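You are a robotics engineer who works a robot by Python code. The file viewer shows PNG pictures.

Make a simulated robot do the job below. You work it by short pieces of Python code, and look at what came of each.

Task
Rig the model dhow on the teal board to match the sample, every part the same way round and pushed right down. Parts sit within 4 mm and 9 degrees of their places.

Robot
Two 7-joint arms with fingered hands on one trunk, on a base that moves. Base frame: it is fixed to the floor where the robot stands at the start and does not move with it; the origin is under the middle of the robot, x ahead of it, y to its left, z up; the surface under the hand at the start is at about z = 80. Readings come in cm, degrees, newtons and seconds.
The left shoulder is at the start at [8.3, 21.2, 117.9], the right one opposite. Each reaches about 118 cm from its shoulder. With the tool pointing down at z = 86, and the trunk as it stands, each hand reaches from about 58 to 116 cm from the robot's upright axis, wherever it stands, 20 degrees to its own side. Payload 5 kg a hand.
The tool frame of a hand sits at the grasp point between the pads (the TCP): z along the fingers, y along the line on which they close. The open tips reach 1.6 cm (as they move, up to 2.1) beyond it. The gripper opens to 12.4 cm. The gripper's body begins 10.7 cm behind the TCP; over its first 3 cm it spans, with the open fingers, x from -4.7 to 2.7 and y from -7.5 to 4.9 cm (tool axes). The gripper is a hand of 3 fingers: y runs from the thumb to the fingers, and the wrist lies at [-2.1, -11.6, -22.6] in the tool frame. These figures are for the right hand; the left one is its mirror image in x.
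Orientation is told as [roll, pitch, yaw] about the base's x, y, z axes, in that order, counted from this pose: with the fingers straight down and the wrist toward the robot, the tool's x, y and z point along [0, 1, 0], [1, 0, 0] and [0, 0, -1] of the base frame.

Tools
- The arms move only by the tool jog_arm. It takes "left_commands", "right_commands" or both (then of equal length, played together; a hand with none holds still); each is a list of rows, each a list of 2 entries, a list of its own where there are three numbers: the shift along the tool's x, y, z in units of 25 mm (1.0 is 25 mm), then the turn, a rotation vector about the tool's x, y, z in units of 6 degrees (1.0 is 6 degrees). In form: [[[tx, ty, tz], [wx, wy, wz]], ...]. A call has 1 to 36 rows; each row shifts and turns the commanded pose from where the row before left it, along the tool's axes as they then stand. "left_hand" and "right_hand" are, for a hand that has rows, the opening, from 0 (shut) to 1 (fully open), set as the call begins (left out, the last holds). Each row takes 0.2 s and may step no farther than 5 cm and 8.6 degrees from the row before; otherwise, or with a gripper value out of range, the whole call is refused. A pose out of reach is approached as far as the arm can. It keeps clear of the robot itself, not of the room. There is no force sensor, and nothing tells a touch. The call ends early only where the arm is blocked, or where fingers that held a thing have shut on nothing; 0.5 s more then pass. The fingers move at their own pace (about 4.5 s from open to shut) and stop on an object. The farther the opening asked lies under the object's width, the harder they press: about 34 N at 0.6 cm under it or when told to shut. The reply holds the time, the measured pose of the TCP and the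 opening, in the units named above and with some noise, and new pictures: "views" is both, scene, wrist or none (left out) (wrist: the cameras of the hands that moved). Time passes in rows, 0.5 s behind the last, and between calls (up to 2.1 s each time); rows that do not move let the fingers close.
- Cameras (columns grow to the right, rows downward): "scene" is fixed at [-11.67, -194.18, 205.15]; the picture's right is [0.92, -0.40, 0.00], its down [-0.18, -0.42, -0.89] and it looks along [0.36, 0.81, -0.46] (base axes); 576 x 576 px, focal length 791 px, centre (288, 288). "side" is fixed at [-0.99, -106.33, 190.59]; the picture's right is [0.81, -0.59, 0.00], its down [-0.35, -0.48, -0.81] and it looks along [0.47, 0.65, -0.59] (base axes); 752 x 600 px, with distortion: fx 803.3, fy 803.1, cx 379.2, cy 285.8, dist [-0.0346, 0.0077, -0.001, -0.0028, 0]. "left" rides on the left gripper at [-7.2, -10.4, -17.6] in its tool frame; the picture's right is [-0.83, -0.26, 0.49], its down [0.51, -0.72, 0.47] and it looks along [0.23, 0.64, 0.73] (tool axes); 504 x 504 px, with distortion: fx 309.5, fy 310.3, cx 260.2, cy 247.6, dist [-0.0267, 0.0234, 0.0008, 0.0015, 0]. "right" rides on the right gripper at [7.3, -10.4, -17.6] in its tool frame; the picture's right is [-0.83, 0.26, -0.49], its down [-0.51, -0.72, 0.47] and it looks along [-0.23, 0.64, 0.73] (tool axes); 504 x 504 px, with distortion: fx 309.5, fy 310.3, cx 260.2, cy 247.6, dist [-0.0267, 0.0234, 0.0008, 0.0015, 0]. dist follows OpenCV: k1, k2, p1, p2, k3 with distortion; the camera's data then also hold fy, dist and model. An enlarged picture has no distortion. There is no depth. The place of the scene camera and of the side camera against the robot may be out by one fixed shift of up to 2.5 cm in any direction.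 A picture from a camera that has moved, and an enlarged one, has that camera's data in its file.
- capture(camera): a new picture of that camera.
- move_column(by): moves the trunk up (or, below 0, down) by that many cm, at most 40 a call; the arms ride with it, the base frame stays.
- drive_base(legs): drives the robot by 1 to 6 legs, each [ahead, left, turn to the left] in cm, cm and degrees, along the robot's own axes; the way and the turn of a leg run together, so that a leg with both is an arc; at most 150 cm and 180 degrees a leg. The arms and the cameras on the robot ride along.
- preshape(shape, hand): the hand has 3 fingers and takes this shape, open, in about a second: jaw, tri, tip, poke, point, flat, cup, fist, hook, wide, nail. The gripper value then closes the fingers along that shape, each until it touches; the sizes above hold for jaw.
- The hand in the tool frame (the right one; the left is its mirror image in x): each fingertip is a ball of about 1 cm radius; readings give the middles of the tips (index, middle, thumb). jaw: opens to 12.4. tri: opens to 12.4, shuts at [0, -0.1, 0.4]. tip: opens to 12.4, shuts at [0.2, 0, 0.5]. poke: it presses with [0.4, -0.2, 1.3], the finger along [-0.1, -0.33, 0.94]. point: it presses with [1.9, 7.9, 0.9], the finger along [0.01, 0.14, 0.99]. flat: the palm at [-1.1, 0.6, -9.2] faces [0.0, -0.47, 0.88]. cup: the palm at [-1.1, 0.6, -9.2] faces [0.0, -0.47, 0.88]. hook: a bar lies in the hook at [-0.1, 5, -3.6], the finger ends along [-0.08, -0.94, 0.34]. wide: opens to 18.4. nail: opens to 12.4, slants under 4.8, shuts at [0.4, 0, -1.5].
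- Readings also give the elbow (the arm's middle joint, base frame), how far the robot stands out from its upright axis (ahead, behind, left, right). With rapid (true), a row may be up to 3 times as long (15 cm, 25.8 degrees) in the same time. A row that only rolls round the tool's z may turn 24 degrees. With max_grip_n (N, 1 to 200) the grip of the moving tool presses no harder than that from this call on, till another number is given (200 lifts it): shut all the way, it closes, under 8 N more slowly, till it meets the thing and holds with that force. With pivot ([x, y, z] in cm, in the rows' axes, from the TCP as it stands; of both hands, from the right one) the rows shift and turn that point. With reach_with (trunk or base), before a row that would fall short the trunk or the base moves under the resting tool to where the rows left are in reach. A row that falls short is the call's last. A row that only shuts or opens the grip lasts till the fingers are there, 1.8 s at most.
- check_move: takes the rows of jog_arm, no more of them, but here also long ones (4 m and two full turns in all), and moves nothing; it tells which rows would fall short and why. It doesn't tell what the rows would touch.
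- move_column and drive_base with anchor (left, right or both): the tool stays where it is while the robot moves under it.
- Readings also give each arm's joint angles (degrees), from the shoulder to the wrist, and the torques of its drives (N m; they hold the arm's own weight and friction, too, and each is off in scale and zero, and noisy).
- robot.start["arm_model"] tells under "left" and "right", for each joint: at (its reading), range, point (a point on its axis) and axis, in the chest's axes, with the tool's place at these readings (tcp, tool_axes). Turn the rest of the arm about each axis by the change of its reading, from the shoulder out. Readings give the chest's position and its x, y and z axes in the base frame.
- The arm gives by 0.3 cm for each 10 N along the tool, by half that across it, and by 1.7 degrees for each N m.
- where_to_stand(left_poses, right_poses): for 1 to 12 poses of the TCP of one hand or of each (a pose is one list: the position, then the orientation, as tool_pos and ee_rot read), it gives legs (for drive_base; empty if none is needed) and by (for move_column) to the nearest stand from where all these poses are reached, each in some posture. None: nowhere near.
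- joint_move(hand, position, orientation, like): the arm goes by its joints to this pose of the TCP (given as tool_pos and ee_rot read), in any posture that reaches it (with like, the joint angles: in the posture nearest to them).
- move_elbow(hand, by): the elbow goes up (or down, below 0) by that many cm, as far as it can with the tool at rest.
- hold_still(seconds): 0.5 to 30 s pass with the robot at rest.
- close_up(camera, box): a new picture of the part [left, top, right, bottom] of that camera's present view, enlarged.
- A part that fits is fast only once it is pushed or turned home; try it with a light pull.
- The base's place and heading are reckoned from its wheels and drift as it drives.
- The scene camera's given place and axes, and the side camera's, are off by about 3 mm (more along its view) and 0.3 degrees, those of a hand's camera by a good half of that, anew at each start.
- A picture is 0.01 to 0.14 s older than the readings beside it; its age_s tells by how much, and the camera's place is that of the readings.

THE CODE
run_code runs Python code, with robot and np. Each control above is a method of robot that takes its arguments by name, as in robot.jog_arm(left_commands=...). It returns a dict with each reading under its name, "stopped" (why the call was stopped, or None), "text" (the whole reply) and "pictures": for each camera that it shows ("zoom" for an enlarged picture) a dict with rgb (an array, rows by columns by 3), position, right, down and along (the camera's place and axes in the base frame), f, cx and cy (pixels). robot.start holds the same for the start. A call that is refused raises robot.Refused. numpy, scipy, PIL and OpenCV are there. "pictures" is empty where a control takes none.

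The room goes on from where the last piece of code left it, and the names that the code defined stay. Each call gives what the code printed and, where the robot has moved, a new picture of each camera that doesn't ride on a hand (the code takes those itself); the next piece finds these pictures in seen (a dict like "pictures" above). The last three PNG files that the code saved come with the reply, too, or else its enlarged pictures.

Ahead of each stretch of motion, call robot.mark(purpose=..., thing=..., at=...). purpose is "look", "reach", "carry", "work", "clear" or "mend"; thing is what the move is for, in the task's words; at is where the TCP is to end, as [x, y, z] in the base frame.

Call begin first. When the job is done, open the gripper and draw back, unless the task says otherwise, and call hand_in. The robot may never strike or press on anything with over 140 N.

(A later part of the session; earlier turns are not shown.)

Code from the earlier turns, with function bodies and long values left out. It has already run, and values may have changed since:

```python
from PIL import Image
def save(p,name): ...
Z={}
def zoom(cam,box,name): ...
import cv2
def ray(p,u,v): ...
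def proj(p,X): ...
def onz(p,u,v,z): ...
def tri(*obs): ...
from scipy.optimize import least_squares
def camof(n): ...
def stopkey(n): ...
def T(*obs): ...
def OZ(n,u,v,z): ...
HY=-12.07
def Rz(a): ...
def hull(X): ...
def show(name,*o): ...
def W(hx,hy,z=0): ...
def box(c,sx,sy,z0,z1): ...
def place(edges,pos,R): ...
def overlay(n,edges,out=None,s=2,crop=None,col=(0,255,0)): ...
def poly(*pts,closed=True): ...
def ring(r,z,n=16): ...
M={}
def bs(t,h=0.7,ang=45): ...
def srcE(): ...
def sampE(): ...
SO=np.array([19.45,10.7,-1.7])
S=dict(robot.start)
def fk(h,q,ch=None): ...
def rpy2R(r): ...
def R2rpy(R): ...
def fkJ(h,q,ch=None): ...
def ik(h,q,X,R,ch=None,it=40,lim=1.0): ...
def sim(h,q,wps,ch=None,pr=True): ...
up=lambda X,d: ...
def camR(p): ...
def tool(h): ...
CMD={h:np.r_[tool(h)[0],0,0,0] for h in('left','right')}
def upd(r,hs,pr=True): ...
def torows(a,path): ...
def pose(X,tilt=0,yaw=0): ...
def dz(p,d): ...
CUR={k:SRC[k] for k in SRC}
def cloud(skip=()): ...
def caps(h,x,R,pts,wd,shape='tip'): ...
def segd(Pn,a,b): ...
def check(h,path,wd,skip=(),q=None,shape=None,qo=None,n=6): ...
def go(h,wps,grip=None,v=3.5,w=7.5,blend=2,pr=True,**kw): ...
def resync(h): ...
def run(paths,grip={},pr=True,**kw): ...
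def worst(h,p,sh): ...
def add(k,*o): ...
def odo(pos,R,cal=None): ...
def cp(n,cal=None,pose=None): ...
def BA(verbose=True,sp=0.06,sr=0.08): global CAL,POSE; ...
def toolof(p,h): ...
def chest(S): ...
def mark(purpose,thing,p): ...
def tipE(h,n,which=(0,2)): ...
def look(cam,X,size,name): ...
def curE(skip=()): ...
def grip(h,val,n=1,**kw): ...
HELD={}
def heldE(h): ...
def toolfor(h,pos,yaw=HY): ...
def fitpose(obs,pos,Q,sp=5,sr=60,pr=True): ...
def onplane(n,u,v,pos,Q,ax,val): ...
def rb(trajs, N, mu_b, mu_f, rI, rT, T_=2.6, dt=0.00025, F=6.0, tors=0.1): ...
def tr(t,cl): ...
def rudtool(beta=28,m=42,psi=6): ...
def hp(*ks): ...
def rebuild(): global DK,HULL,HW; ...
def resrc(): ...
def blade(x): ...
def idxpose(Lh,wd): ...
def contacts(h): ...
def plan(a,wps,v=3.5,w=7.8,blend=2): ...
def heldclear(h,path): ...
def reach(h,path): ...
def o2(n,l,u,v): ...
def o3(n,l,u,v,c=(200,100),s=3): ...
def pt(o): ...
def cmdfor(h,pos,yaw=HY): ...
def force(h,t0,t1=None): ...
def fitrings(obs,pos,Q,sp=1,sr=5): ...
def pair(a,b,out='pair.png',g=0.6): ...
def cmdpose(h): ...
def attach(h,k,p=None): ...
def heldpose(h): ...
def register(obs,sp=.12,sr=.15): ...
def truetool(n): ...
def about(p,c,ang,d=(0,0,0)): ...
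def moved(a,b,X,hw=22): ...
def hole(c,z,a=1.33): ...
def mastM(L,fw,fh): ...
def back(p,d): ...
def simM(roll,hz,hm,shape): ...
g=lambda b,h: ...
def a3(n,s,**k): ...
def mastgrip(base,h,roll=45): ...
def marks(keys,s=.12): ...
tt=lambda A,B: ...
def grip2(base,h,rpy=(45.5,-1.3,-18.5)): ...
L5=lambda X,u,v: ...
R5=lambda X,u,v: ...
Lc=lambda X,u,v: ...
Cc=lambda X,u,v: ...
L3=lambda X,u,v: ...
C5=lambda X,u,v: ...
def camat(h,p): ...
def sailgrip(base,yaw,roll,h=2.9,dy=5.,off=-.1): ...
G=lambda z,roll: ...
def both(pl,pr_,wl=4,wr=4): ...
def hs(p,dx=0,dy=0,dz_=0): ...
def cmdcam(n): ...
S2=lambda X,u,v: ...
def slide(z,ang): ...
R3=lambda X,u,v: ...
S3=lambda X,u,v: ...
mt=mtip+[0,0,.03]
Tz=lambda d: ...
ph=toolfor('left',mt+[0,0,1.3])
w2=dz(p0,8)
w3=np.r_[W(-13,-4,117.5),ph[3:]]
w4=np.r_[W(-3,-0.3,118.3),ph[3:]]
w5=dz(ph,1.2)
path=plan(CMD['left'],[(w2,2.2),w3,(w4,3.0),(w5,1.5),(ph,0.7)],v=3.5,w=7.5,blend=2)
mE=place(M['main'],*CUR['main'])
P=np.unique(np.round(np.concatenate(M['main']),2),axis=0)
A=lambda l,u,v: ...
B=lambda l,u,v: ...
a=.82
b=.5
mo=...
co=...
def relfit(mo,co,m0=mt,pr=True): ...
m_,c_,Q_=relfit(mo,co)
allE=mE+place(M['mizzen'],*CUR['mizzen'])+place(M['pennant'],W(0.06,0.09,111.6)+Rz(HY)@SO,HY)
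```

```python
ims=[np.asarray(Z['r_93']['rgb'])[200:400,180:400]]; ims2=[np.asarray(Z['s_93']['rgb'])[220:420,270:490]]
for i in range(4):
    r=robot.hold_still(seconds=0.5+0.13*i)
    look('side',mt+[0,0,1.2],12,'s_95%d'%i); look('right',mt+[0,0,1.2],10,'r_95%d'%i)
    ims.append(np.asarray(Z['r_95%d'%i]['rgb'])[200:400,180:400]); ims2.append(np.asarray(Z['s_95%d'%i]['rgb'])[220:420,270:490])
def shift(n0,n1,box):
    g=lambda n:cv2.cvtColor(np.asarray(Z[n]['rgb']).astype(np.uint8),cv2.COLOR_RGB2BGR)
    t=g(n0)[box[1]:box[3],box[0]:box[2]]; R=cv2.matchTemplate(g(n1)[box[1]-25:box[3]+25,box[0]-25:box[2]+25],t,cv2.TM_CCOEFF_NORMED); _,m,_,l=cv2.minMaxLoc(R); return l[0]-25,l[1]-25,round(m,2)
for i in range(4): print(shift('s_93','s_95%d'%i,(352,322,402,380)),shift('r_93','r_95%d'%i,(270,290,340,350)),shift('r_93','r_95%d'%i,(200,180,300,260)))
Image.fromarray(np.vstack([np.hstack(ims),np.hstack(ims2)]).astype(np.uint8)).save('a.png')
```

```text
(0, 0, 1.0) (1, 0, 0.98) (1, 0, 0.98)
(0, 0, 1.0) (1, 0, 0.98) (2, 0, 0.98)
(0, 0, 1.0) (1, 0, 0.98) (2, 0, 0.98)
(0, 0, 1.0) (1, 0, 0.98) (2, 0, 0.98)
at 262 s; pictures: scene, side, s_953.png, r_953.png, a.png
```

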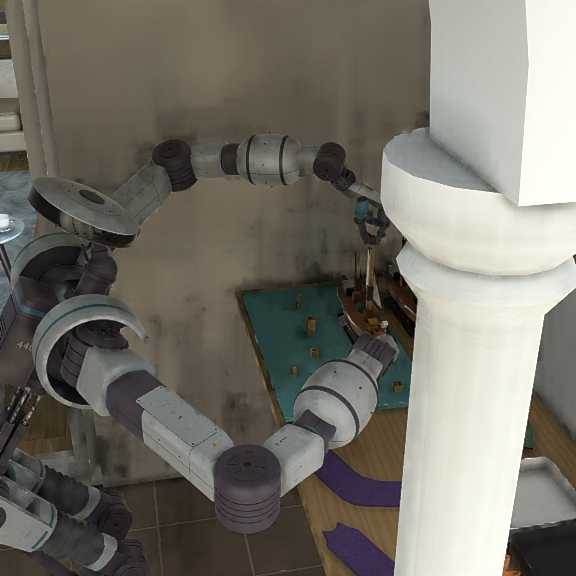

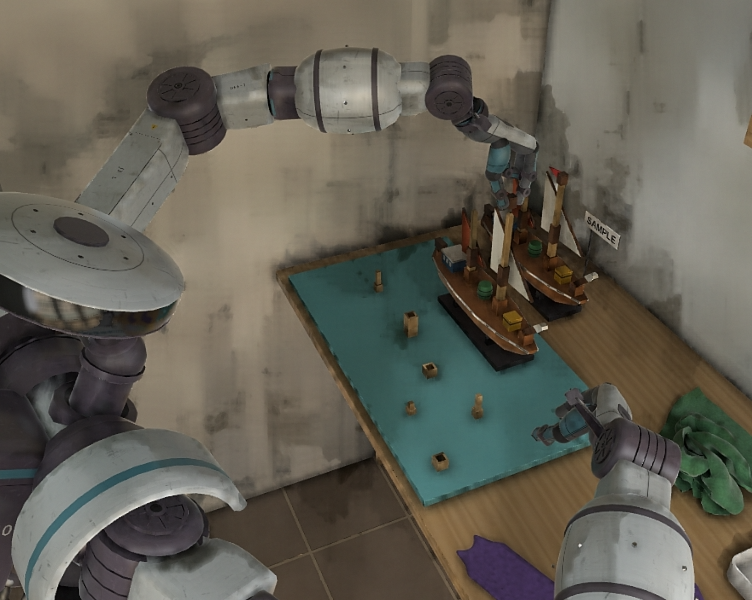

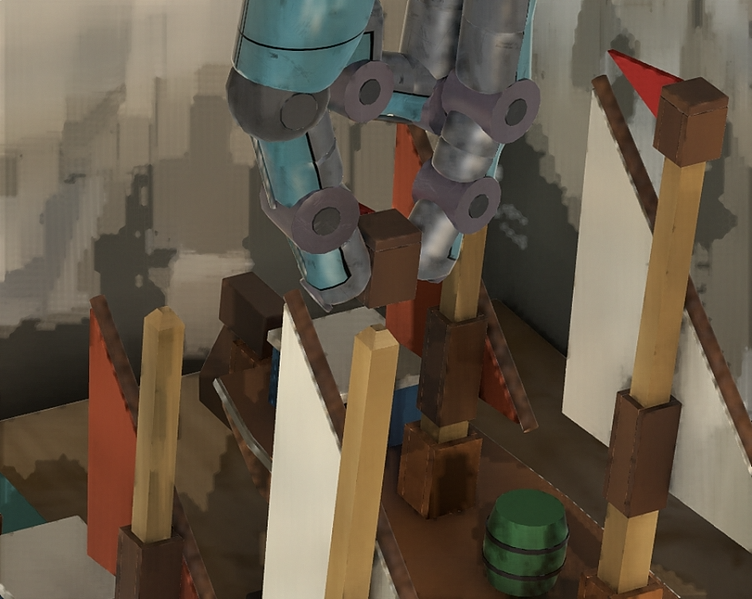

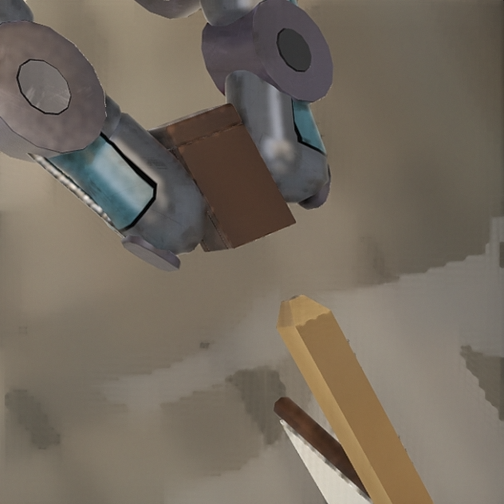

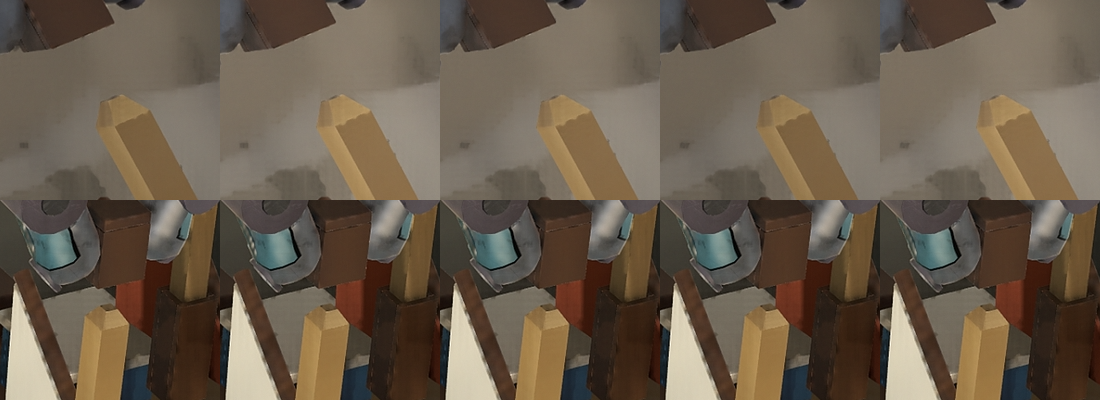

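```python
upd(r,['left'],False); tq0=np.array(S['left_joint torques'])
attach('left','pennant',(c_,Q_))
p1=toolfor('left',m_+[0,0,0.5]); p2=toolfor('left',m_+[0,0,-1.0]); print(p1,p2)
mark('carry','pennant',dz(p2,-0.9))
go('left',[(p1,0.35),(p2,0.25)],blend=1)
print('F',force('left',tq0))
look('side',mt+[0,0,0],12,'s_96'); look('right',mt+[0,0,0],10,'r_96')
overlay('s_96',heldE('left'),s=2); overlay('r_96',heldE('left'),s=2)
```

```text
held [-0.3  -0.26  1.36] at hull [ -0.04  -0.16 114.87] tilt [-2.    0.83 -0.93]
[ 93.26 -15.15 115.4   -6.07  -0.99  -6.57] [ 93.26 -15.15 113.9   -6.07  -0.99  -6.57]
left stopped None t 264.8 cmd [ 93.26 -15.15 113.9   -6.07  -0.99  -6.57] 
  cam-tool [ 93.45 -15.21 114.07] [-6.24 -1.14 -6.22] read [93.35, -15.0, 113.94] [-6.1, -1.0, -6.5] 
  w 1.21 tips [[-0.26, 1.54, 0.47], [1.29, -0.3, -7.05], [-0.03, -1.73, 0.3]] 
  q [146.1, 33.4, -108.9, 77.2, 91.7, -56.3, 42.2] tq [45.17, -4.03, 18.29, -7.99, -0.41, 1.55, -0.1] elbow [46.31, 17.33, 134.51] hy 22.3 chest [5.92, -27.33, 118.91]
F [-0.9   0.54 -0.75]
at 265 s; pictures: scene, side, r_96.png, o_s_96.png, o_r_96.png
```

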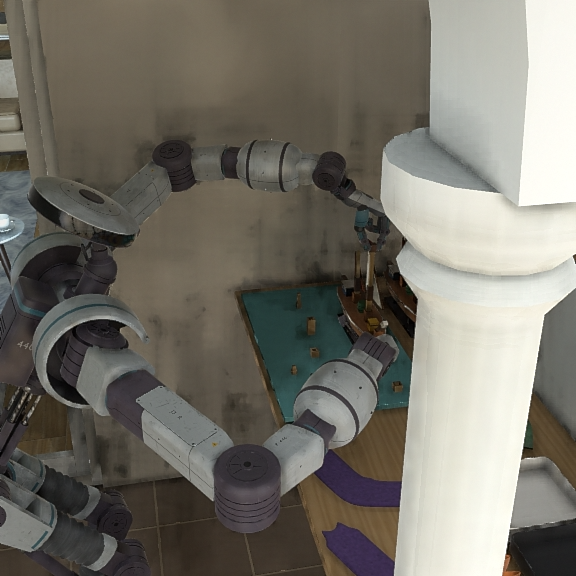

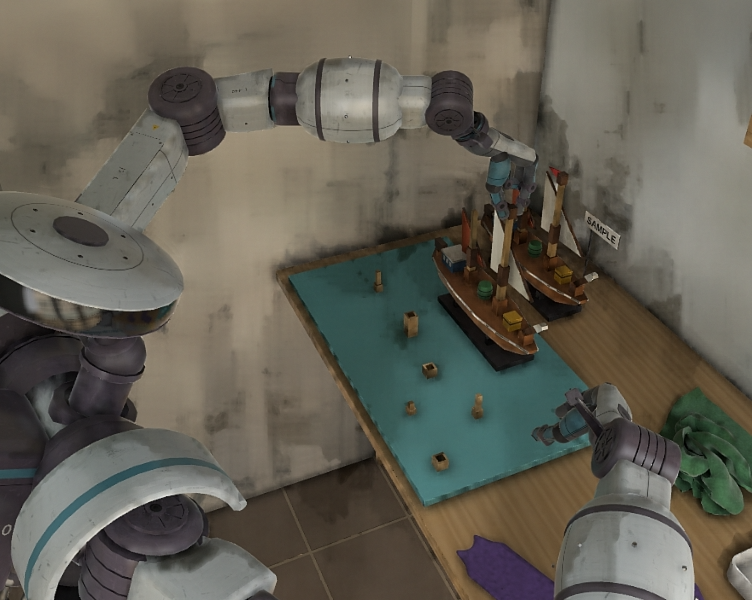

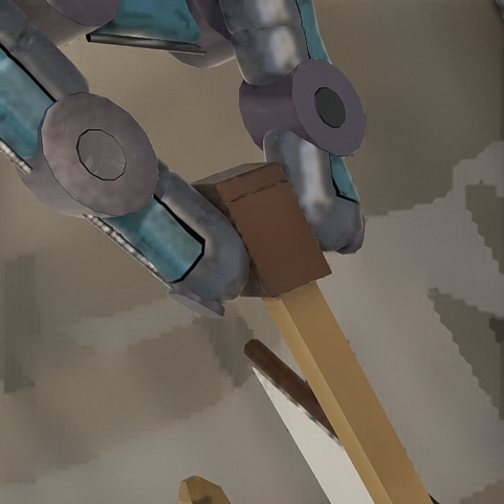

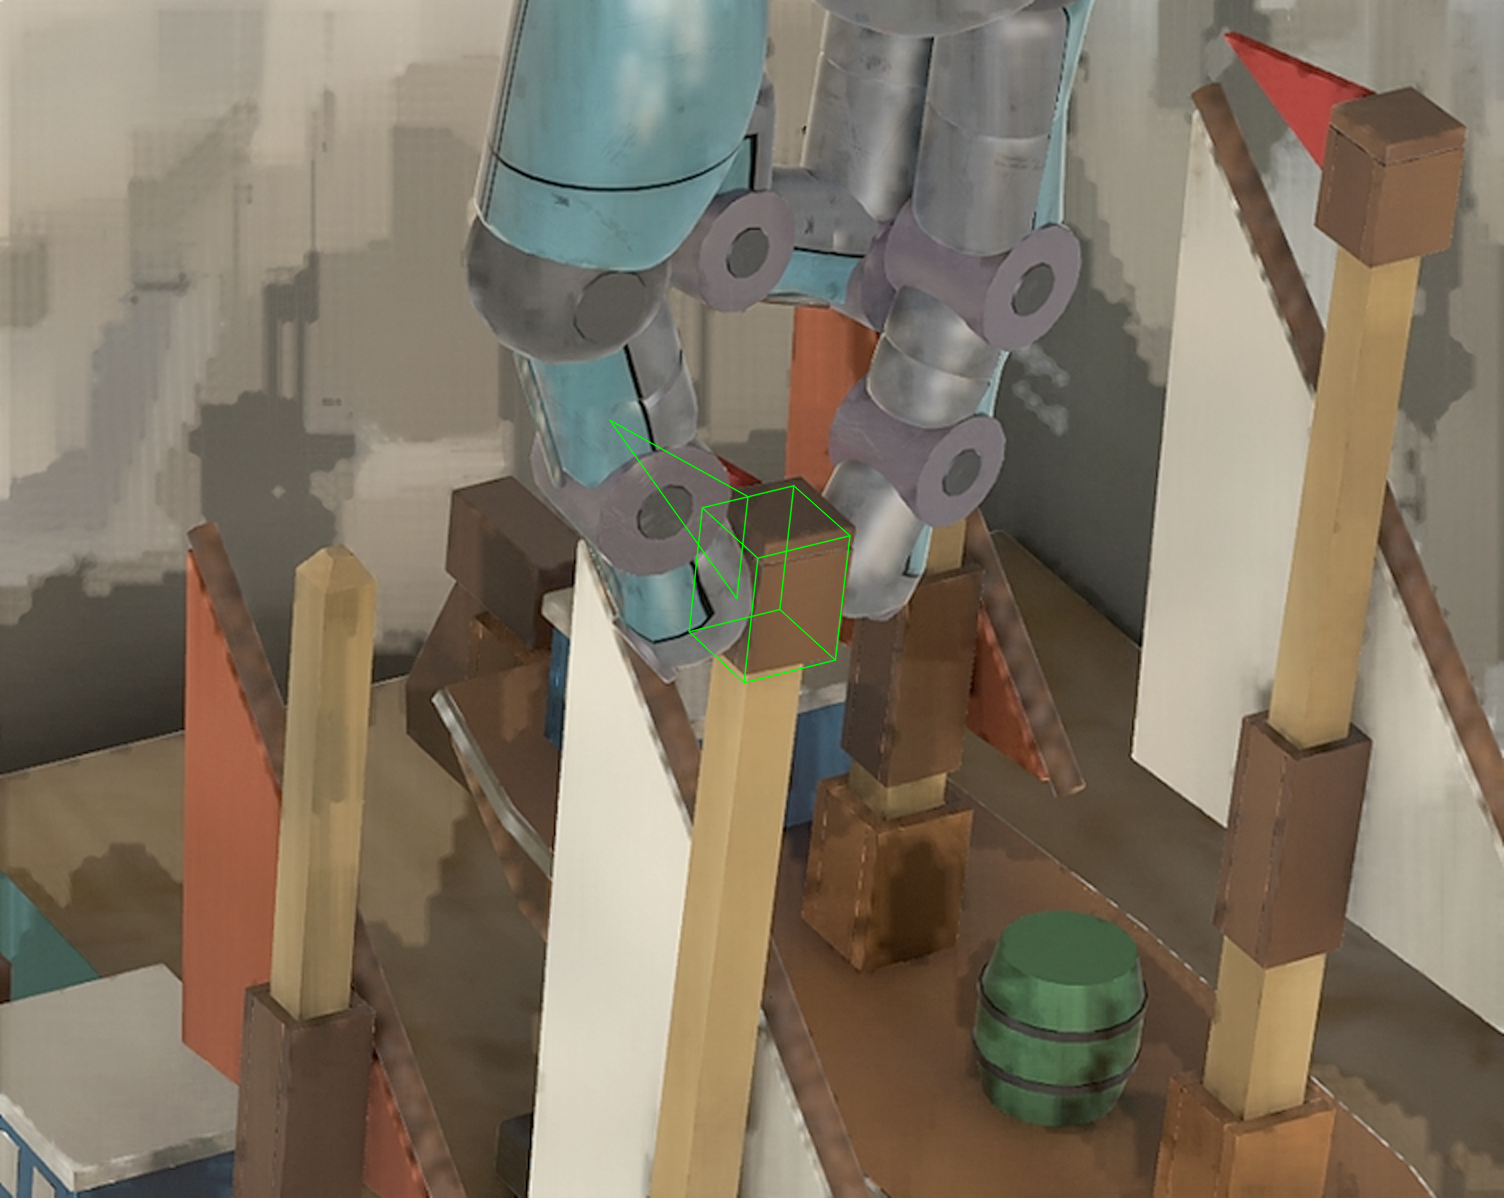

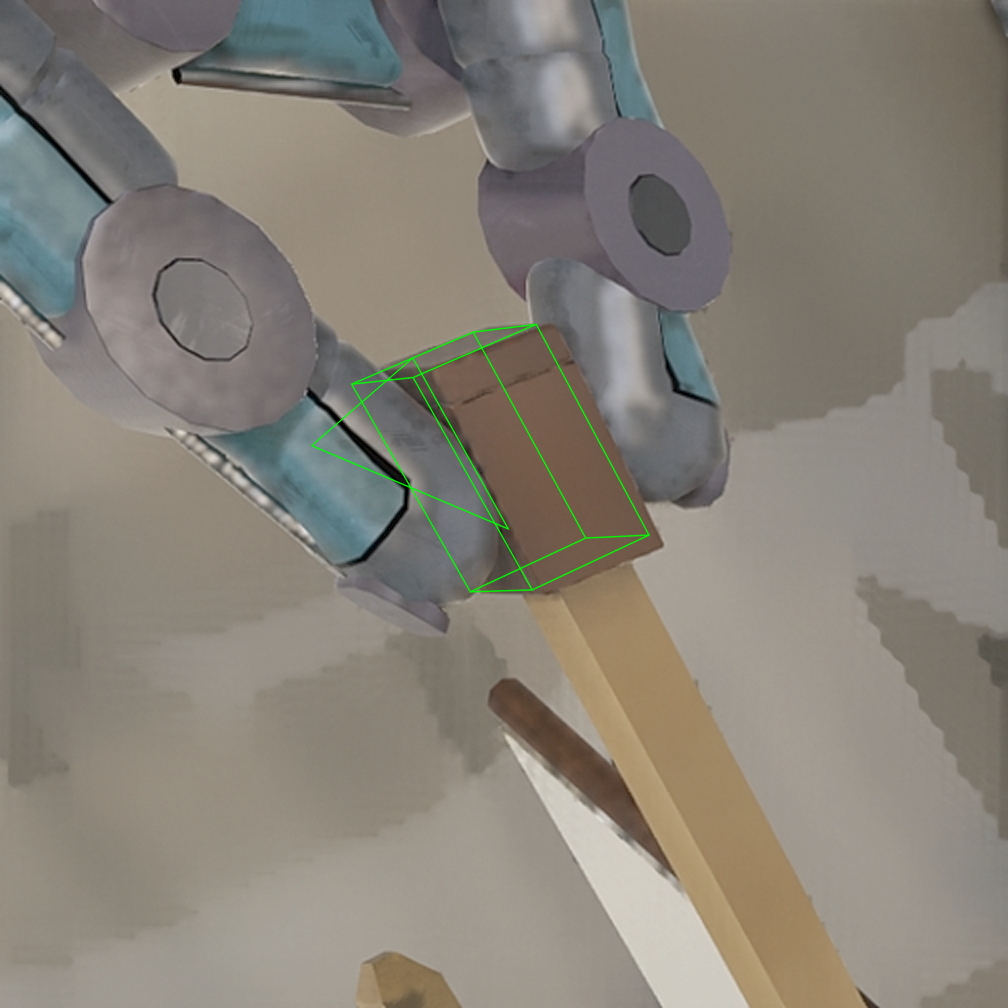

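```python
tq0=np.array(S['left_joint torques'])
p3=dz(p2,-1.35); p3=hs(p3,-0.06,0.04,0)
mark('work','pennant',p3)
go('left',[(p3,0.25)],blend=1)
print('F',force('left',tq0))
look('side',mt+[0,0,0],12,'s_97'); look('right',mt+[0,0,0],10,'r_97')
seatE=place(M['pennant'],m_+[0,0,-1.9],HY)
overlay('s_97',seatE,s=2); overlay('r_97',seatE,s=2)
```

```text
left stopped None t 266.4 cmd [ 93.21 -15.09 112.55  -6.07  -0.99  -6.57] 
  cam-tool [ 93.36 -15.39 112.89] [-6.4  -1.27 -6.28] read [93.3, -14.99, 112.79] [-6.1, -1.0, -6.5] 
  w 1.26 tips [[-0.26, 1.54, 0.47], [1.29, -0.3, -7.05], [-0.03, -1.73, 0.3]] 
  q [145.4, 33.7, -108.9, 77.7, 90.8, -55.6, 42.7] tq [40.16, -3.91, 15.91, -7.18, -0.34, 1.25, -0.14] elbow [46.16, 17.31, 133.96] hy 22.2 chest [5.88, -27.33, 118.91]
F [-1.57  0.53  5.52]
at 266 s; pictures: scene, side, r_97.png, o_s_97.png, o_r_97.png
```

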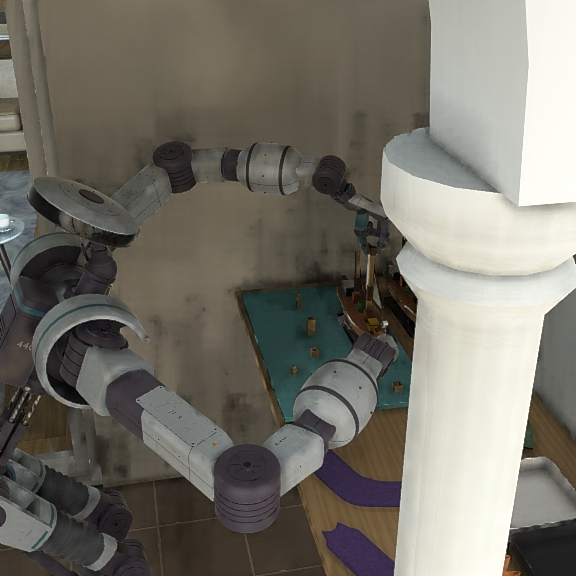

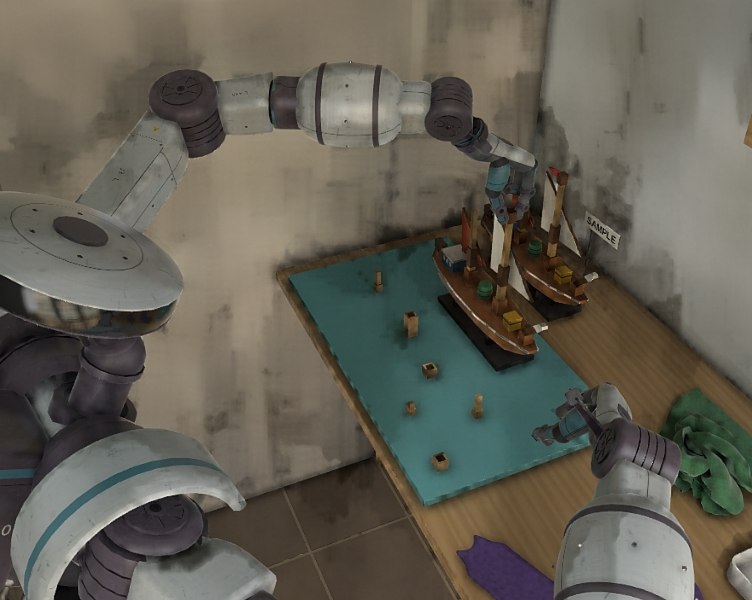

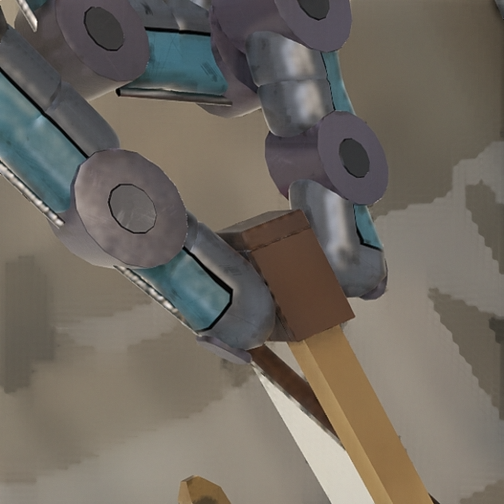

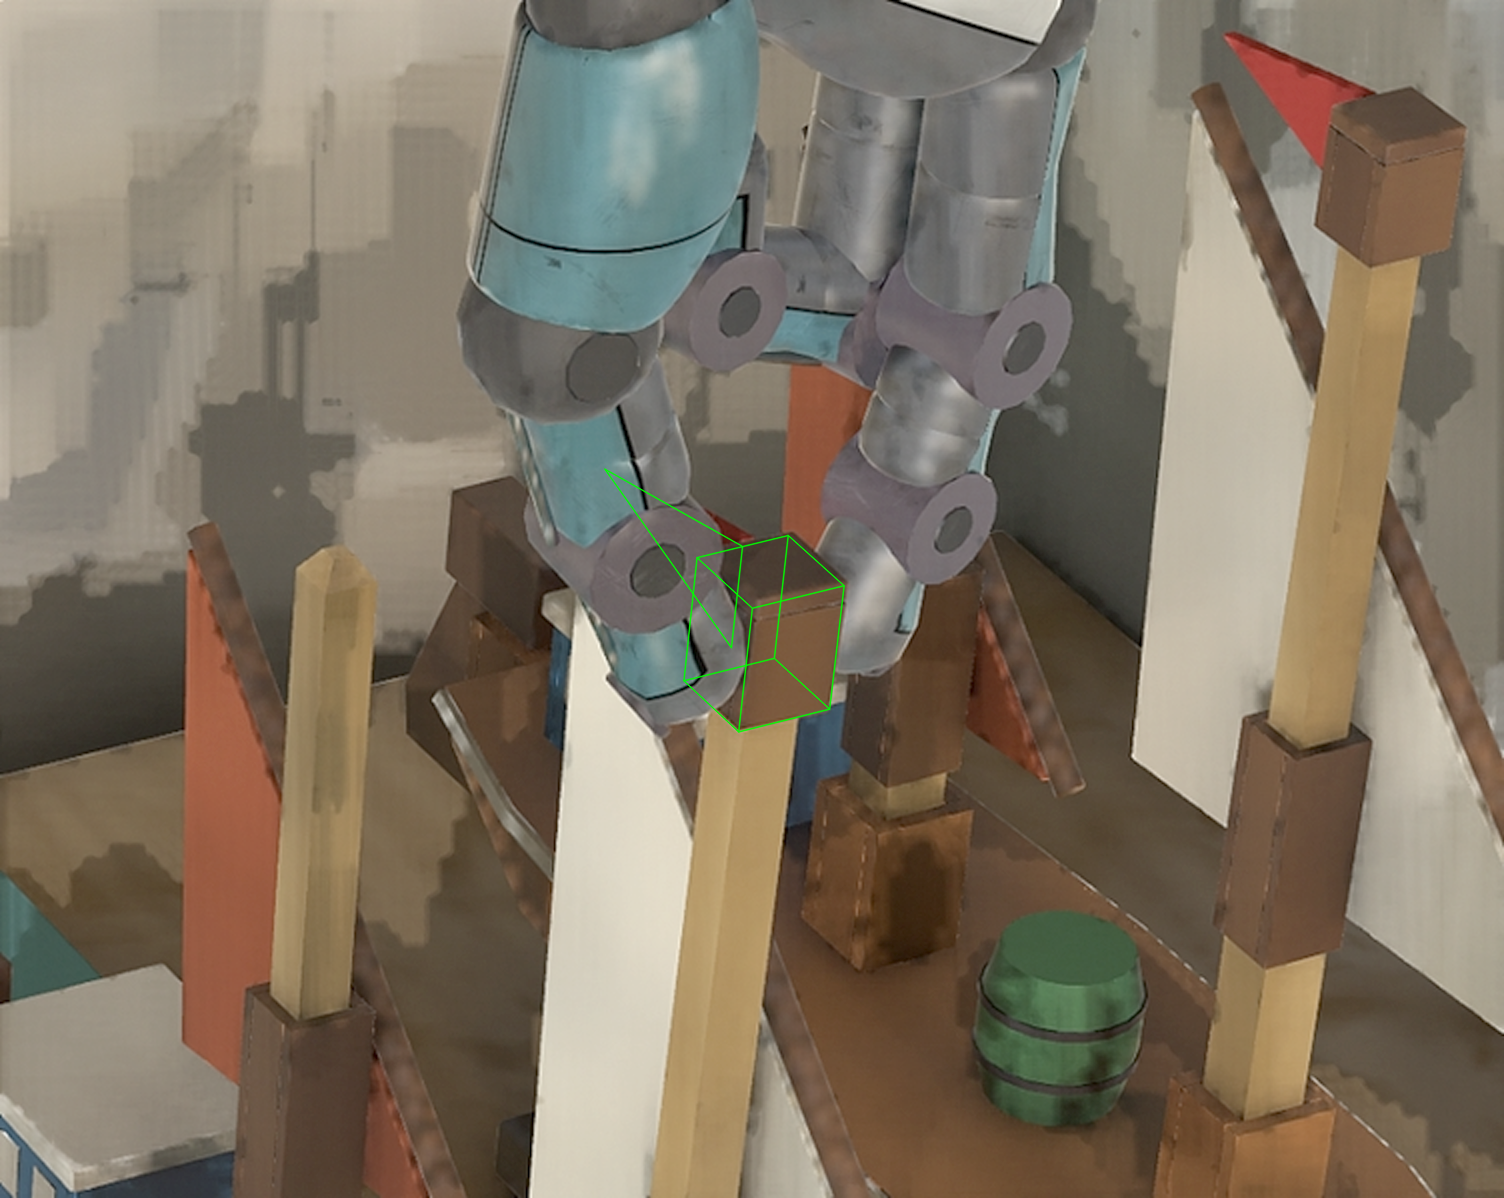

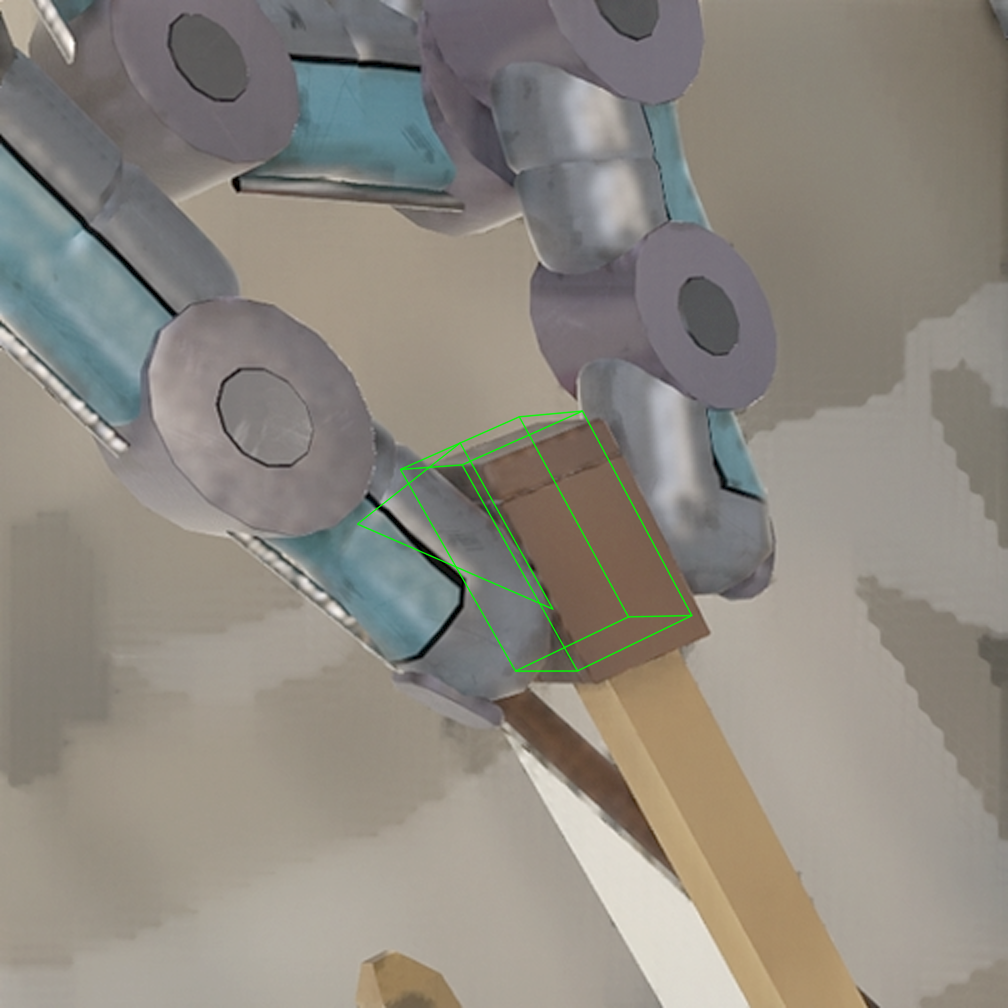

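```python
CUR['pennant']=(m_+[0,0,-2.0],HY); HELD.pop('left',None)
pr_=dz(p3,0.25); pu=dz(p3,6.5); pe=np.r_[W(-20,2,120),p3[3:]]
path=plan(pr_,[(dz(p3,3),1.2),(pu,2.2),pe],v=3.5,blend=2)
check('left',path,3.8); 
if reach('left',path):
    mark('clear','pennant',pe)
    run({'left':np.array([pr_]*4)},{'left':3.8/12})
    print(S['left_width'])
    if S['left_width']>3.0:
        run({'left':path})
        look('side',W(9,6,100),42,'s_98'); look('right',W(4,4,104),42,'r_98'); look('side',W(8,3,110),22,'s_99')
```

```text
rows 12 ikerr 0.02 q [ 160   53 -109  108   90  -66   52] elb [ 33.  29. 136.] [('pennant', (0.9, 'thumb', 1)), ('main', (1.1, 'thumb', 0)), ('white', (5.2, 'idx', 0)), ('wall', (10.2, 'elbow', 11)), ('mizzen', (11.8, 'idx', 0)), ('sample', (14.9, 'mid', 0))]
every row is in reach
left stopped None t 267.7 cmd [ 93.21 -15.09 112.8   -6.07  -0.99  -6.57] 
  cam-tool [ 93.37 -15.39 112.87] [-6.37 -1.18 -6.27] read [93.31, -14.99, 112.77] [-6.3, -1.0, -6.5] 
  w 3.82 tips [[-0.15, 2.89, 0.53], [1.24, -0.49, -6.14], [0.04, -2.94, 0.28]] 
  q [145.4, 33.7, -108.9, 77.8, 90.8, -55.7, 42.7] tq [44.6, -3.95, 18.22, -8.22, -0.31, 1.4, 0.03] elbow [46.16, 17.31, 133.96] hy 22.2 chest [5.93, -27.33, 118.9]
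3.82
left stopped None t 270.5 cmd [ 73.68  -9.26 120.    -6.07  -0.99  -6.57] 
  cam-tool [ 74.02  -9.41 120.12] [-6.43 -1.35 -6.19] read [73.92, -8.99, 120.05] [-6.3, -1.3, -6.5] 
  w 4.2 tips [[-0.13, 3.03, 0.47], [1.14, -0.53, -5.7], [-0.01, -3.06, 0.3]] 
  q [150.2, 54.3, -96.6, 108.3, 85.8, -71.4, 52.9] tq [32.49, -9.12, 19.53, -7.64, -0.77, 1.07, 0.0] elbow [35.2, 30.28, 132.44] hy 32.6 chest [5.97, -27.29, 118.88]
at 270 s; pictures: scene, side, s_98.png, r_98.png, s_99.png
```

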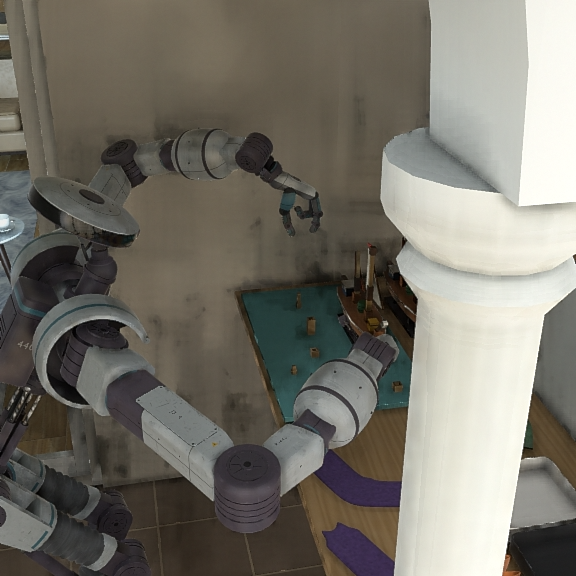

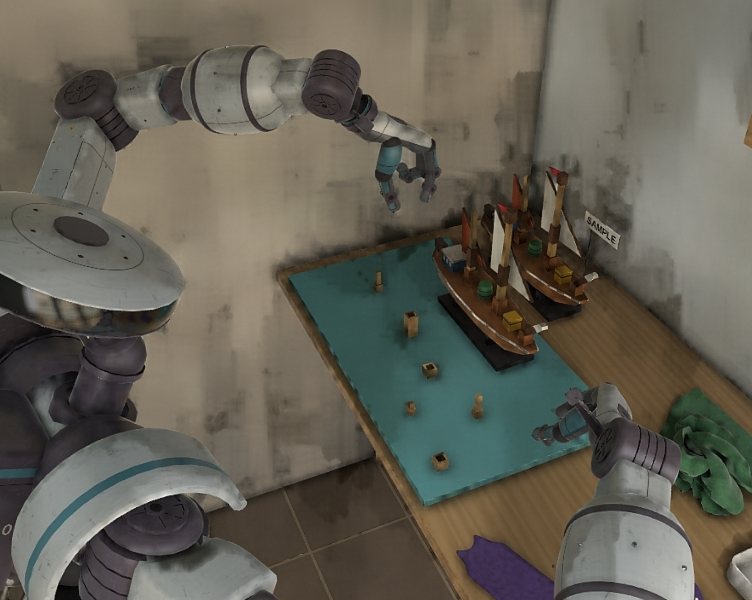

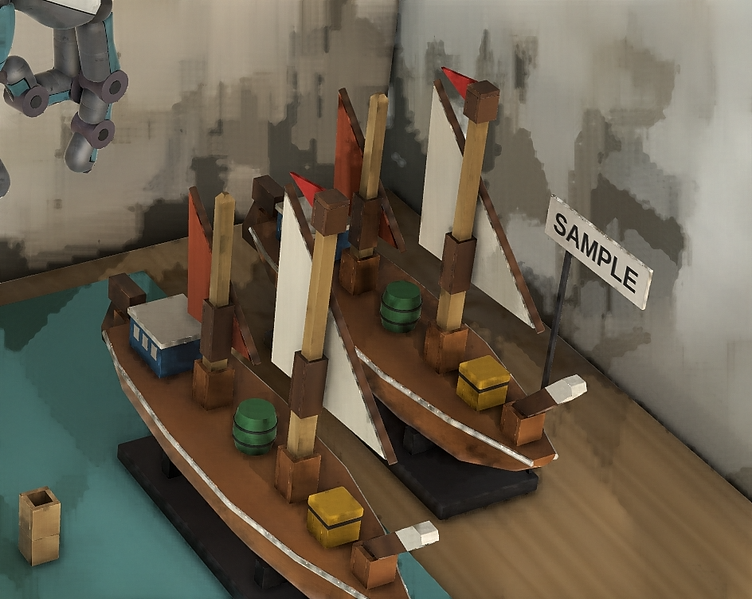

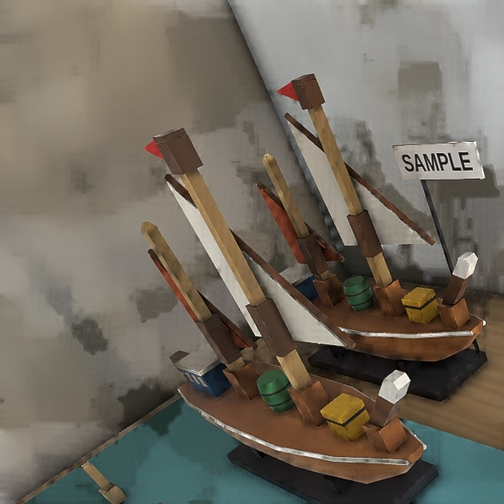

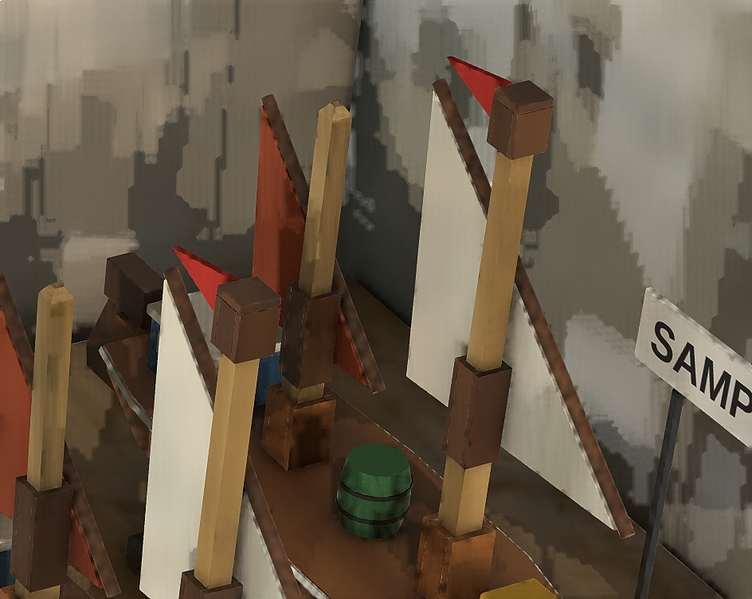

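```python
parts=['mizzen','main','crate','cabin','barrel','red','white','rudder','bowsprit']
E=[]
for k in parts:
    if k in M:
        E+=place(M[k],*CUR[k])+place(M[k],CUR[k][0]+Rz(HY)@SO,CUR[k][1])
E+=place(M['pennant'],W(0.06,0.09,111.6),HY)+place(M['pennant'],W(0.06,0.09,111.6)+Rz(HY)@SO,HY)
look('side',W(0,6,100),36,'s_100'); look('side',W(0,6,100)+Rz(HY)@SO,36,'s_101'); look('left',W(8,8,98),55,'l_100')
overlay('s_100',E,s=2); overlay('s_101',E,s=2)
```

```text
at 270 s; pictures: l_100.png, o_s_100.png, o_s_101.png
```

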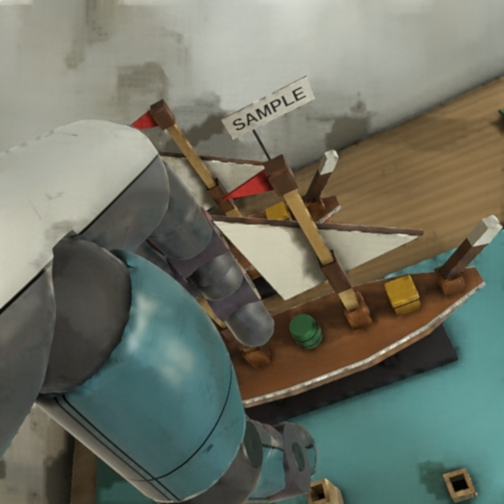

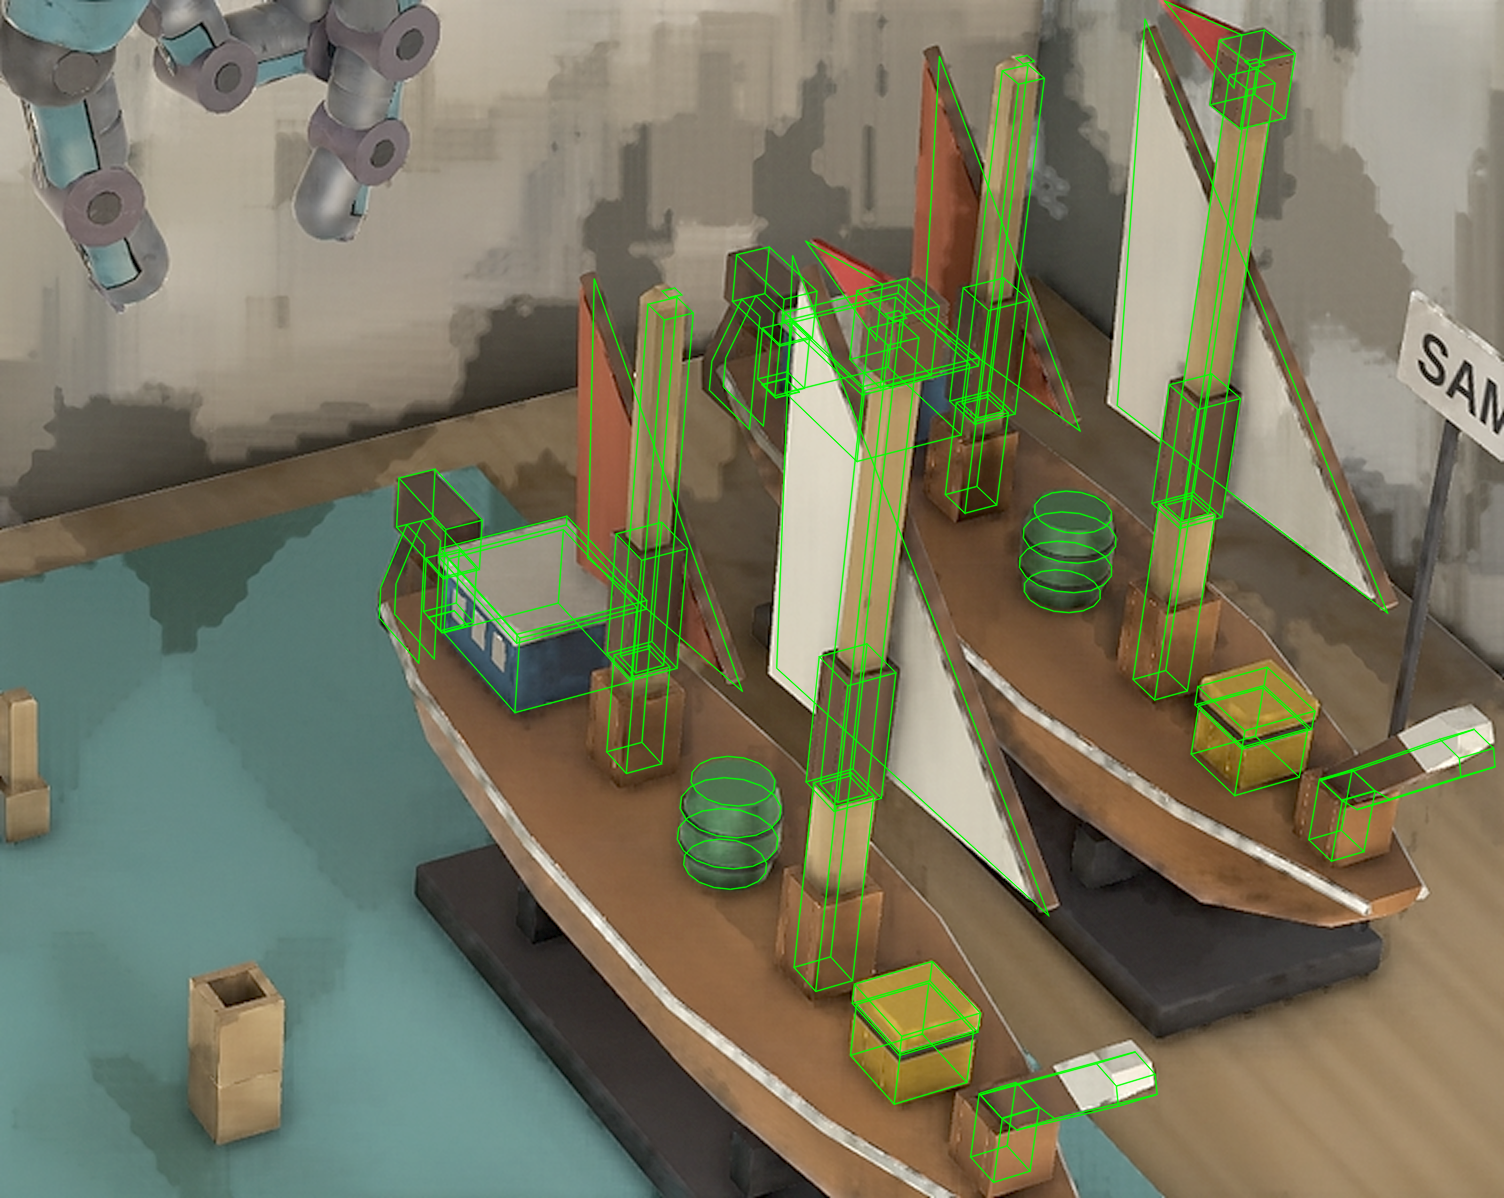

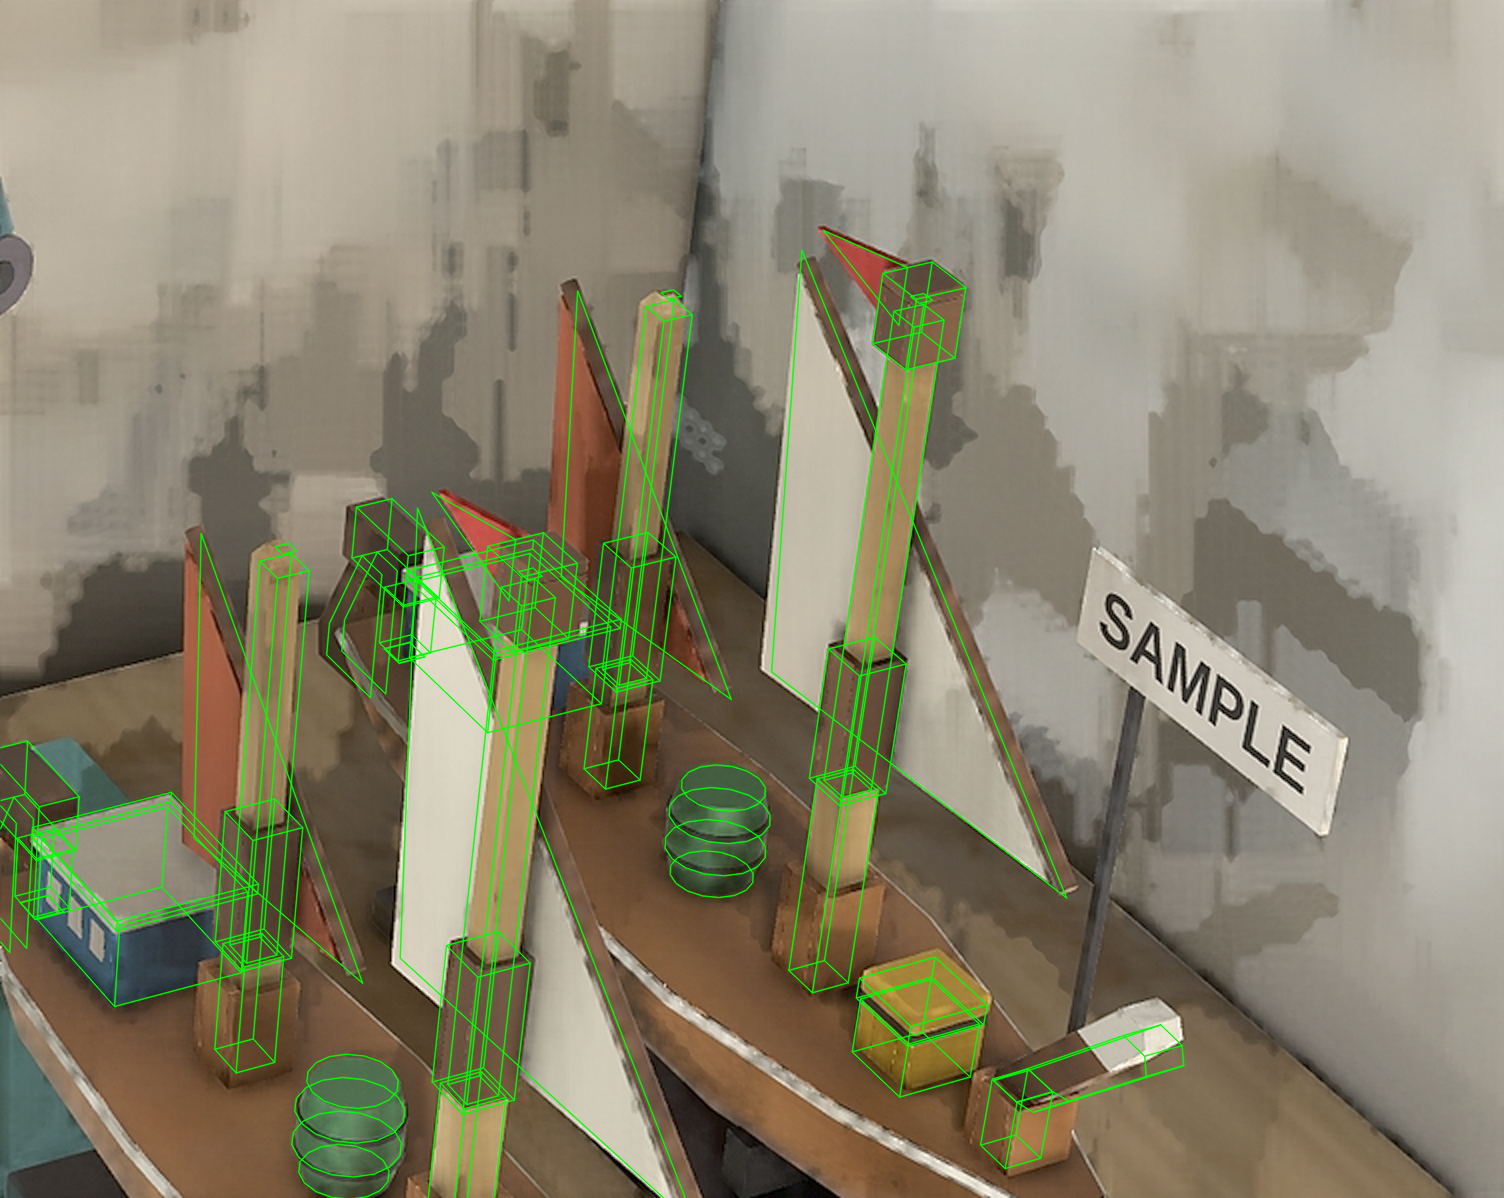

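```python
E1=place(M['main'],*CUR['main'])+place(M['pennant'],W(0.06,0.09,111.6),HY)+place(M['crate'],*CUR['crate'])+place(M['barrel'],*CUR['barrel'])+place(M['white'],*CUR['white'])+place(M['bowsprit'],*CUR['bowsprit'])
E1+=place(M['pennant'],W(0.06,0.09,111.6)+Rz(HY)@SO,HY)
look('left',W(2,-2,104),30,'l_101'); look('right',W(1,0,102),30,'r_101'); look('side',W(0,0,102),28,'s_102')
overlay('l_101',E1,s=3); overlay('r_101',E1,s=3); overlay('s_102',E1,s=2)
```

```text
at 270 s; pictures: o_l_101.png, o_r_101.png, o_s_102.png
```

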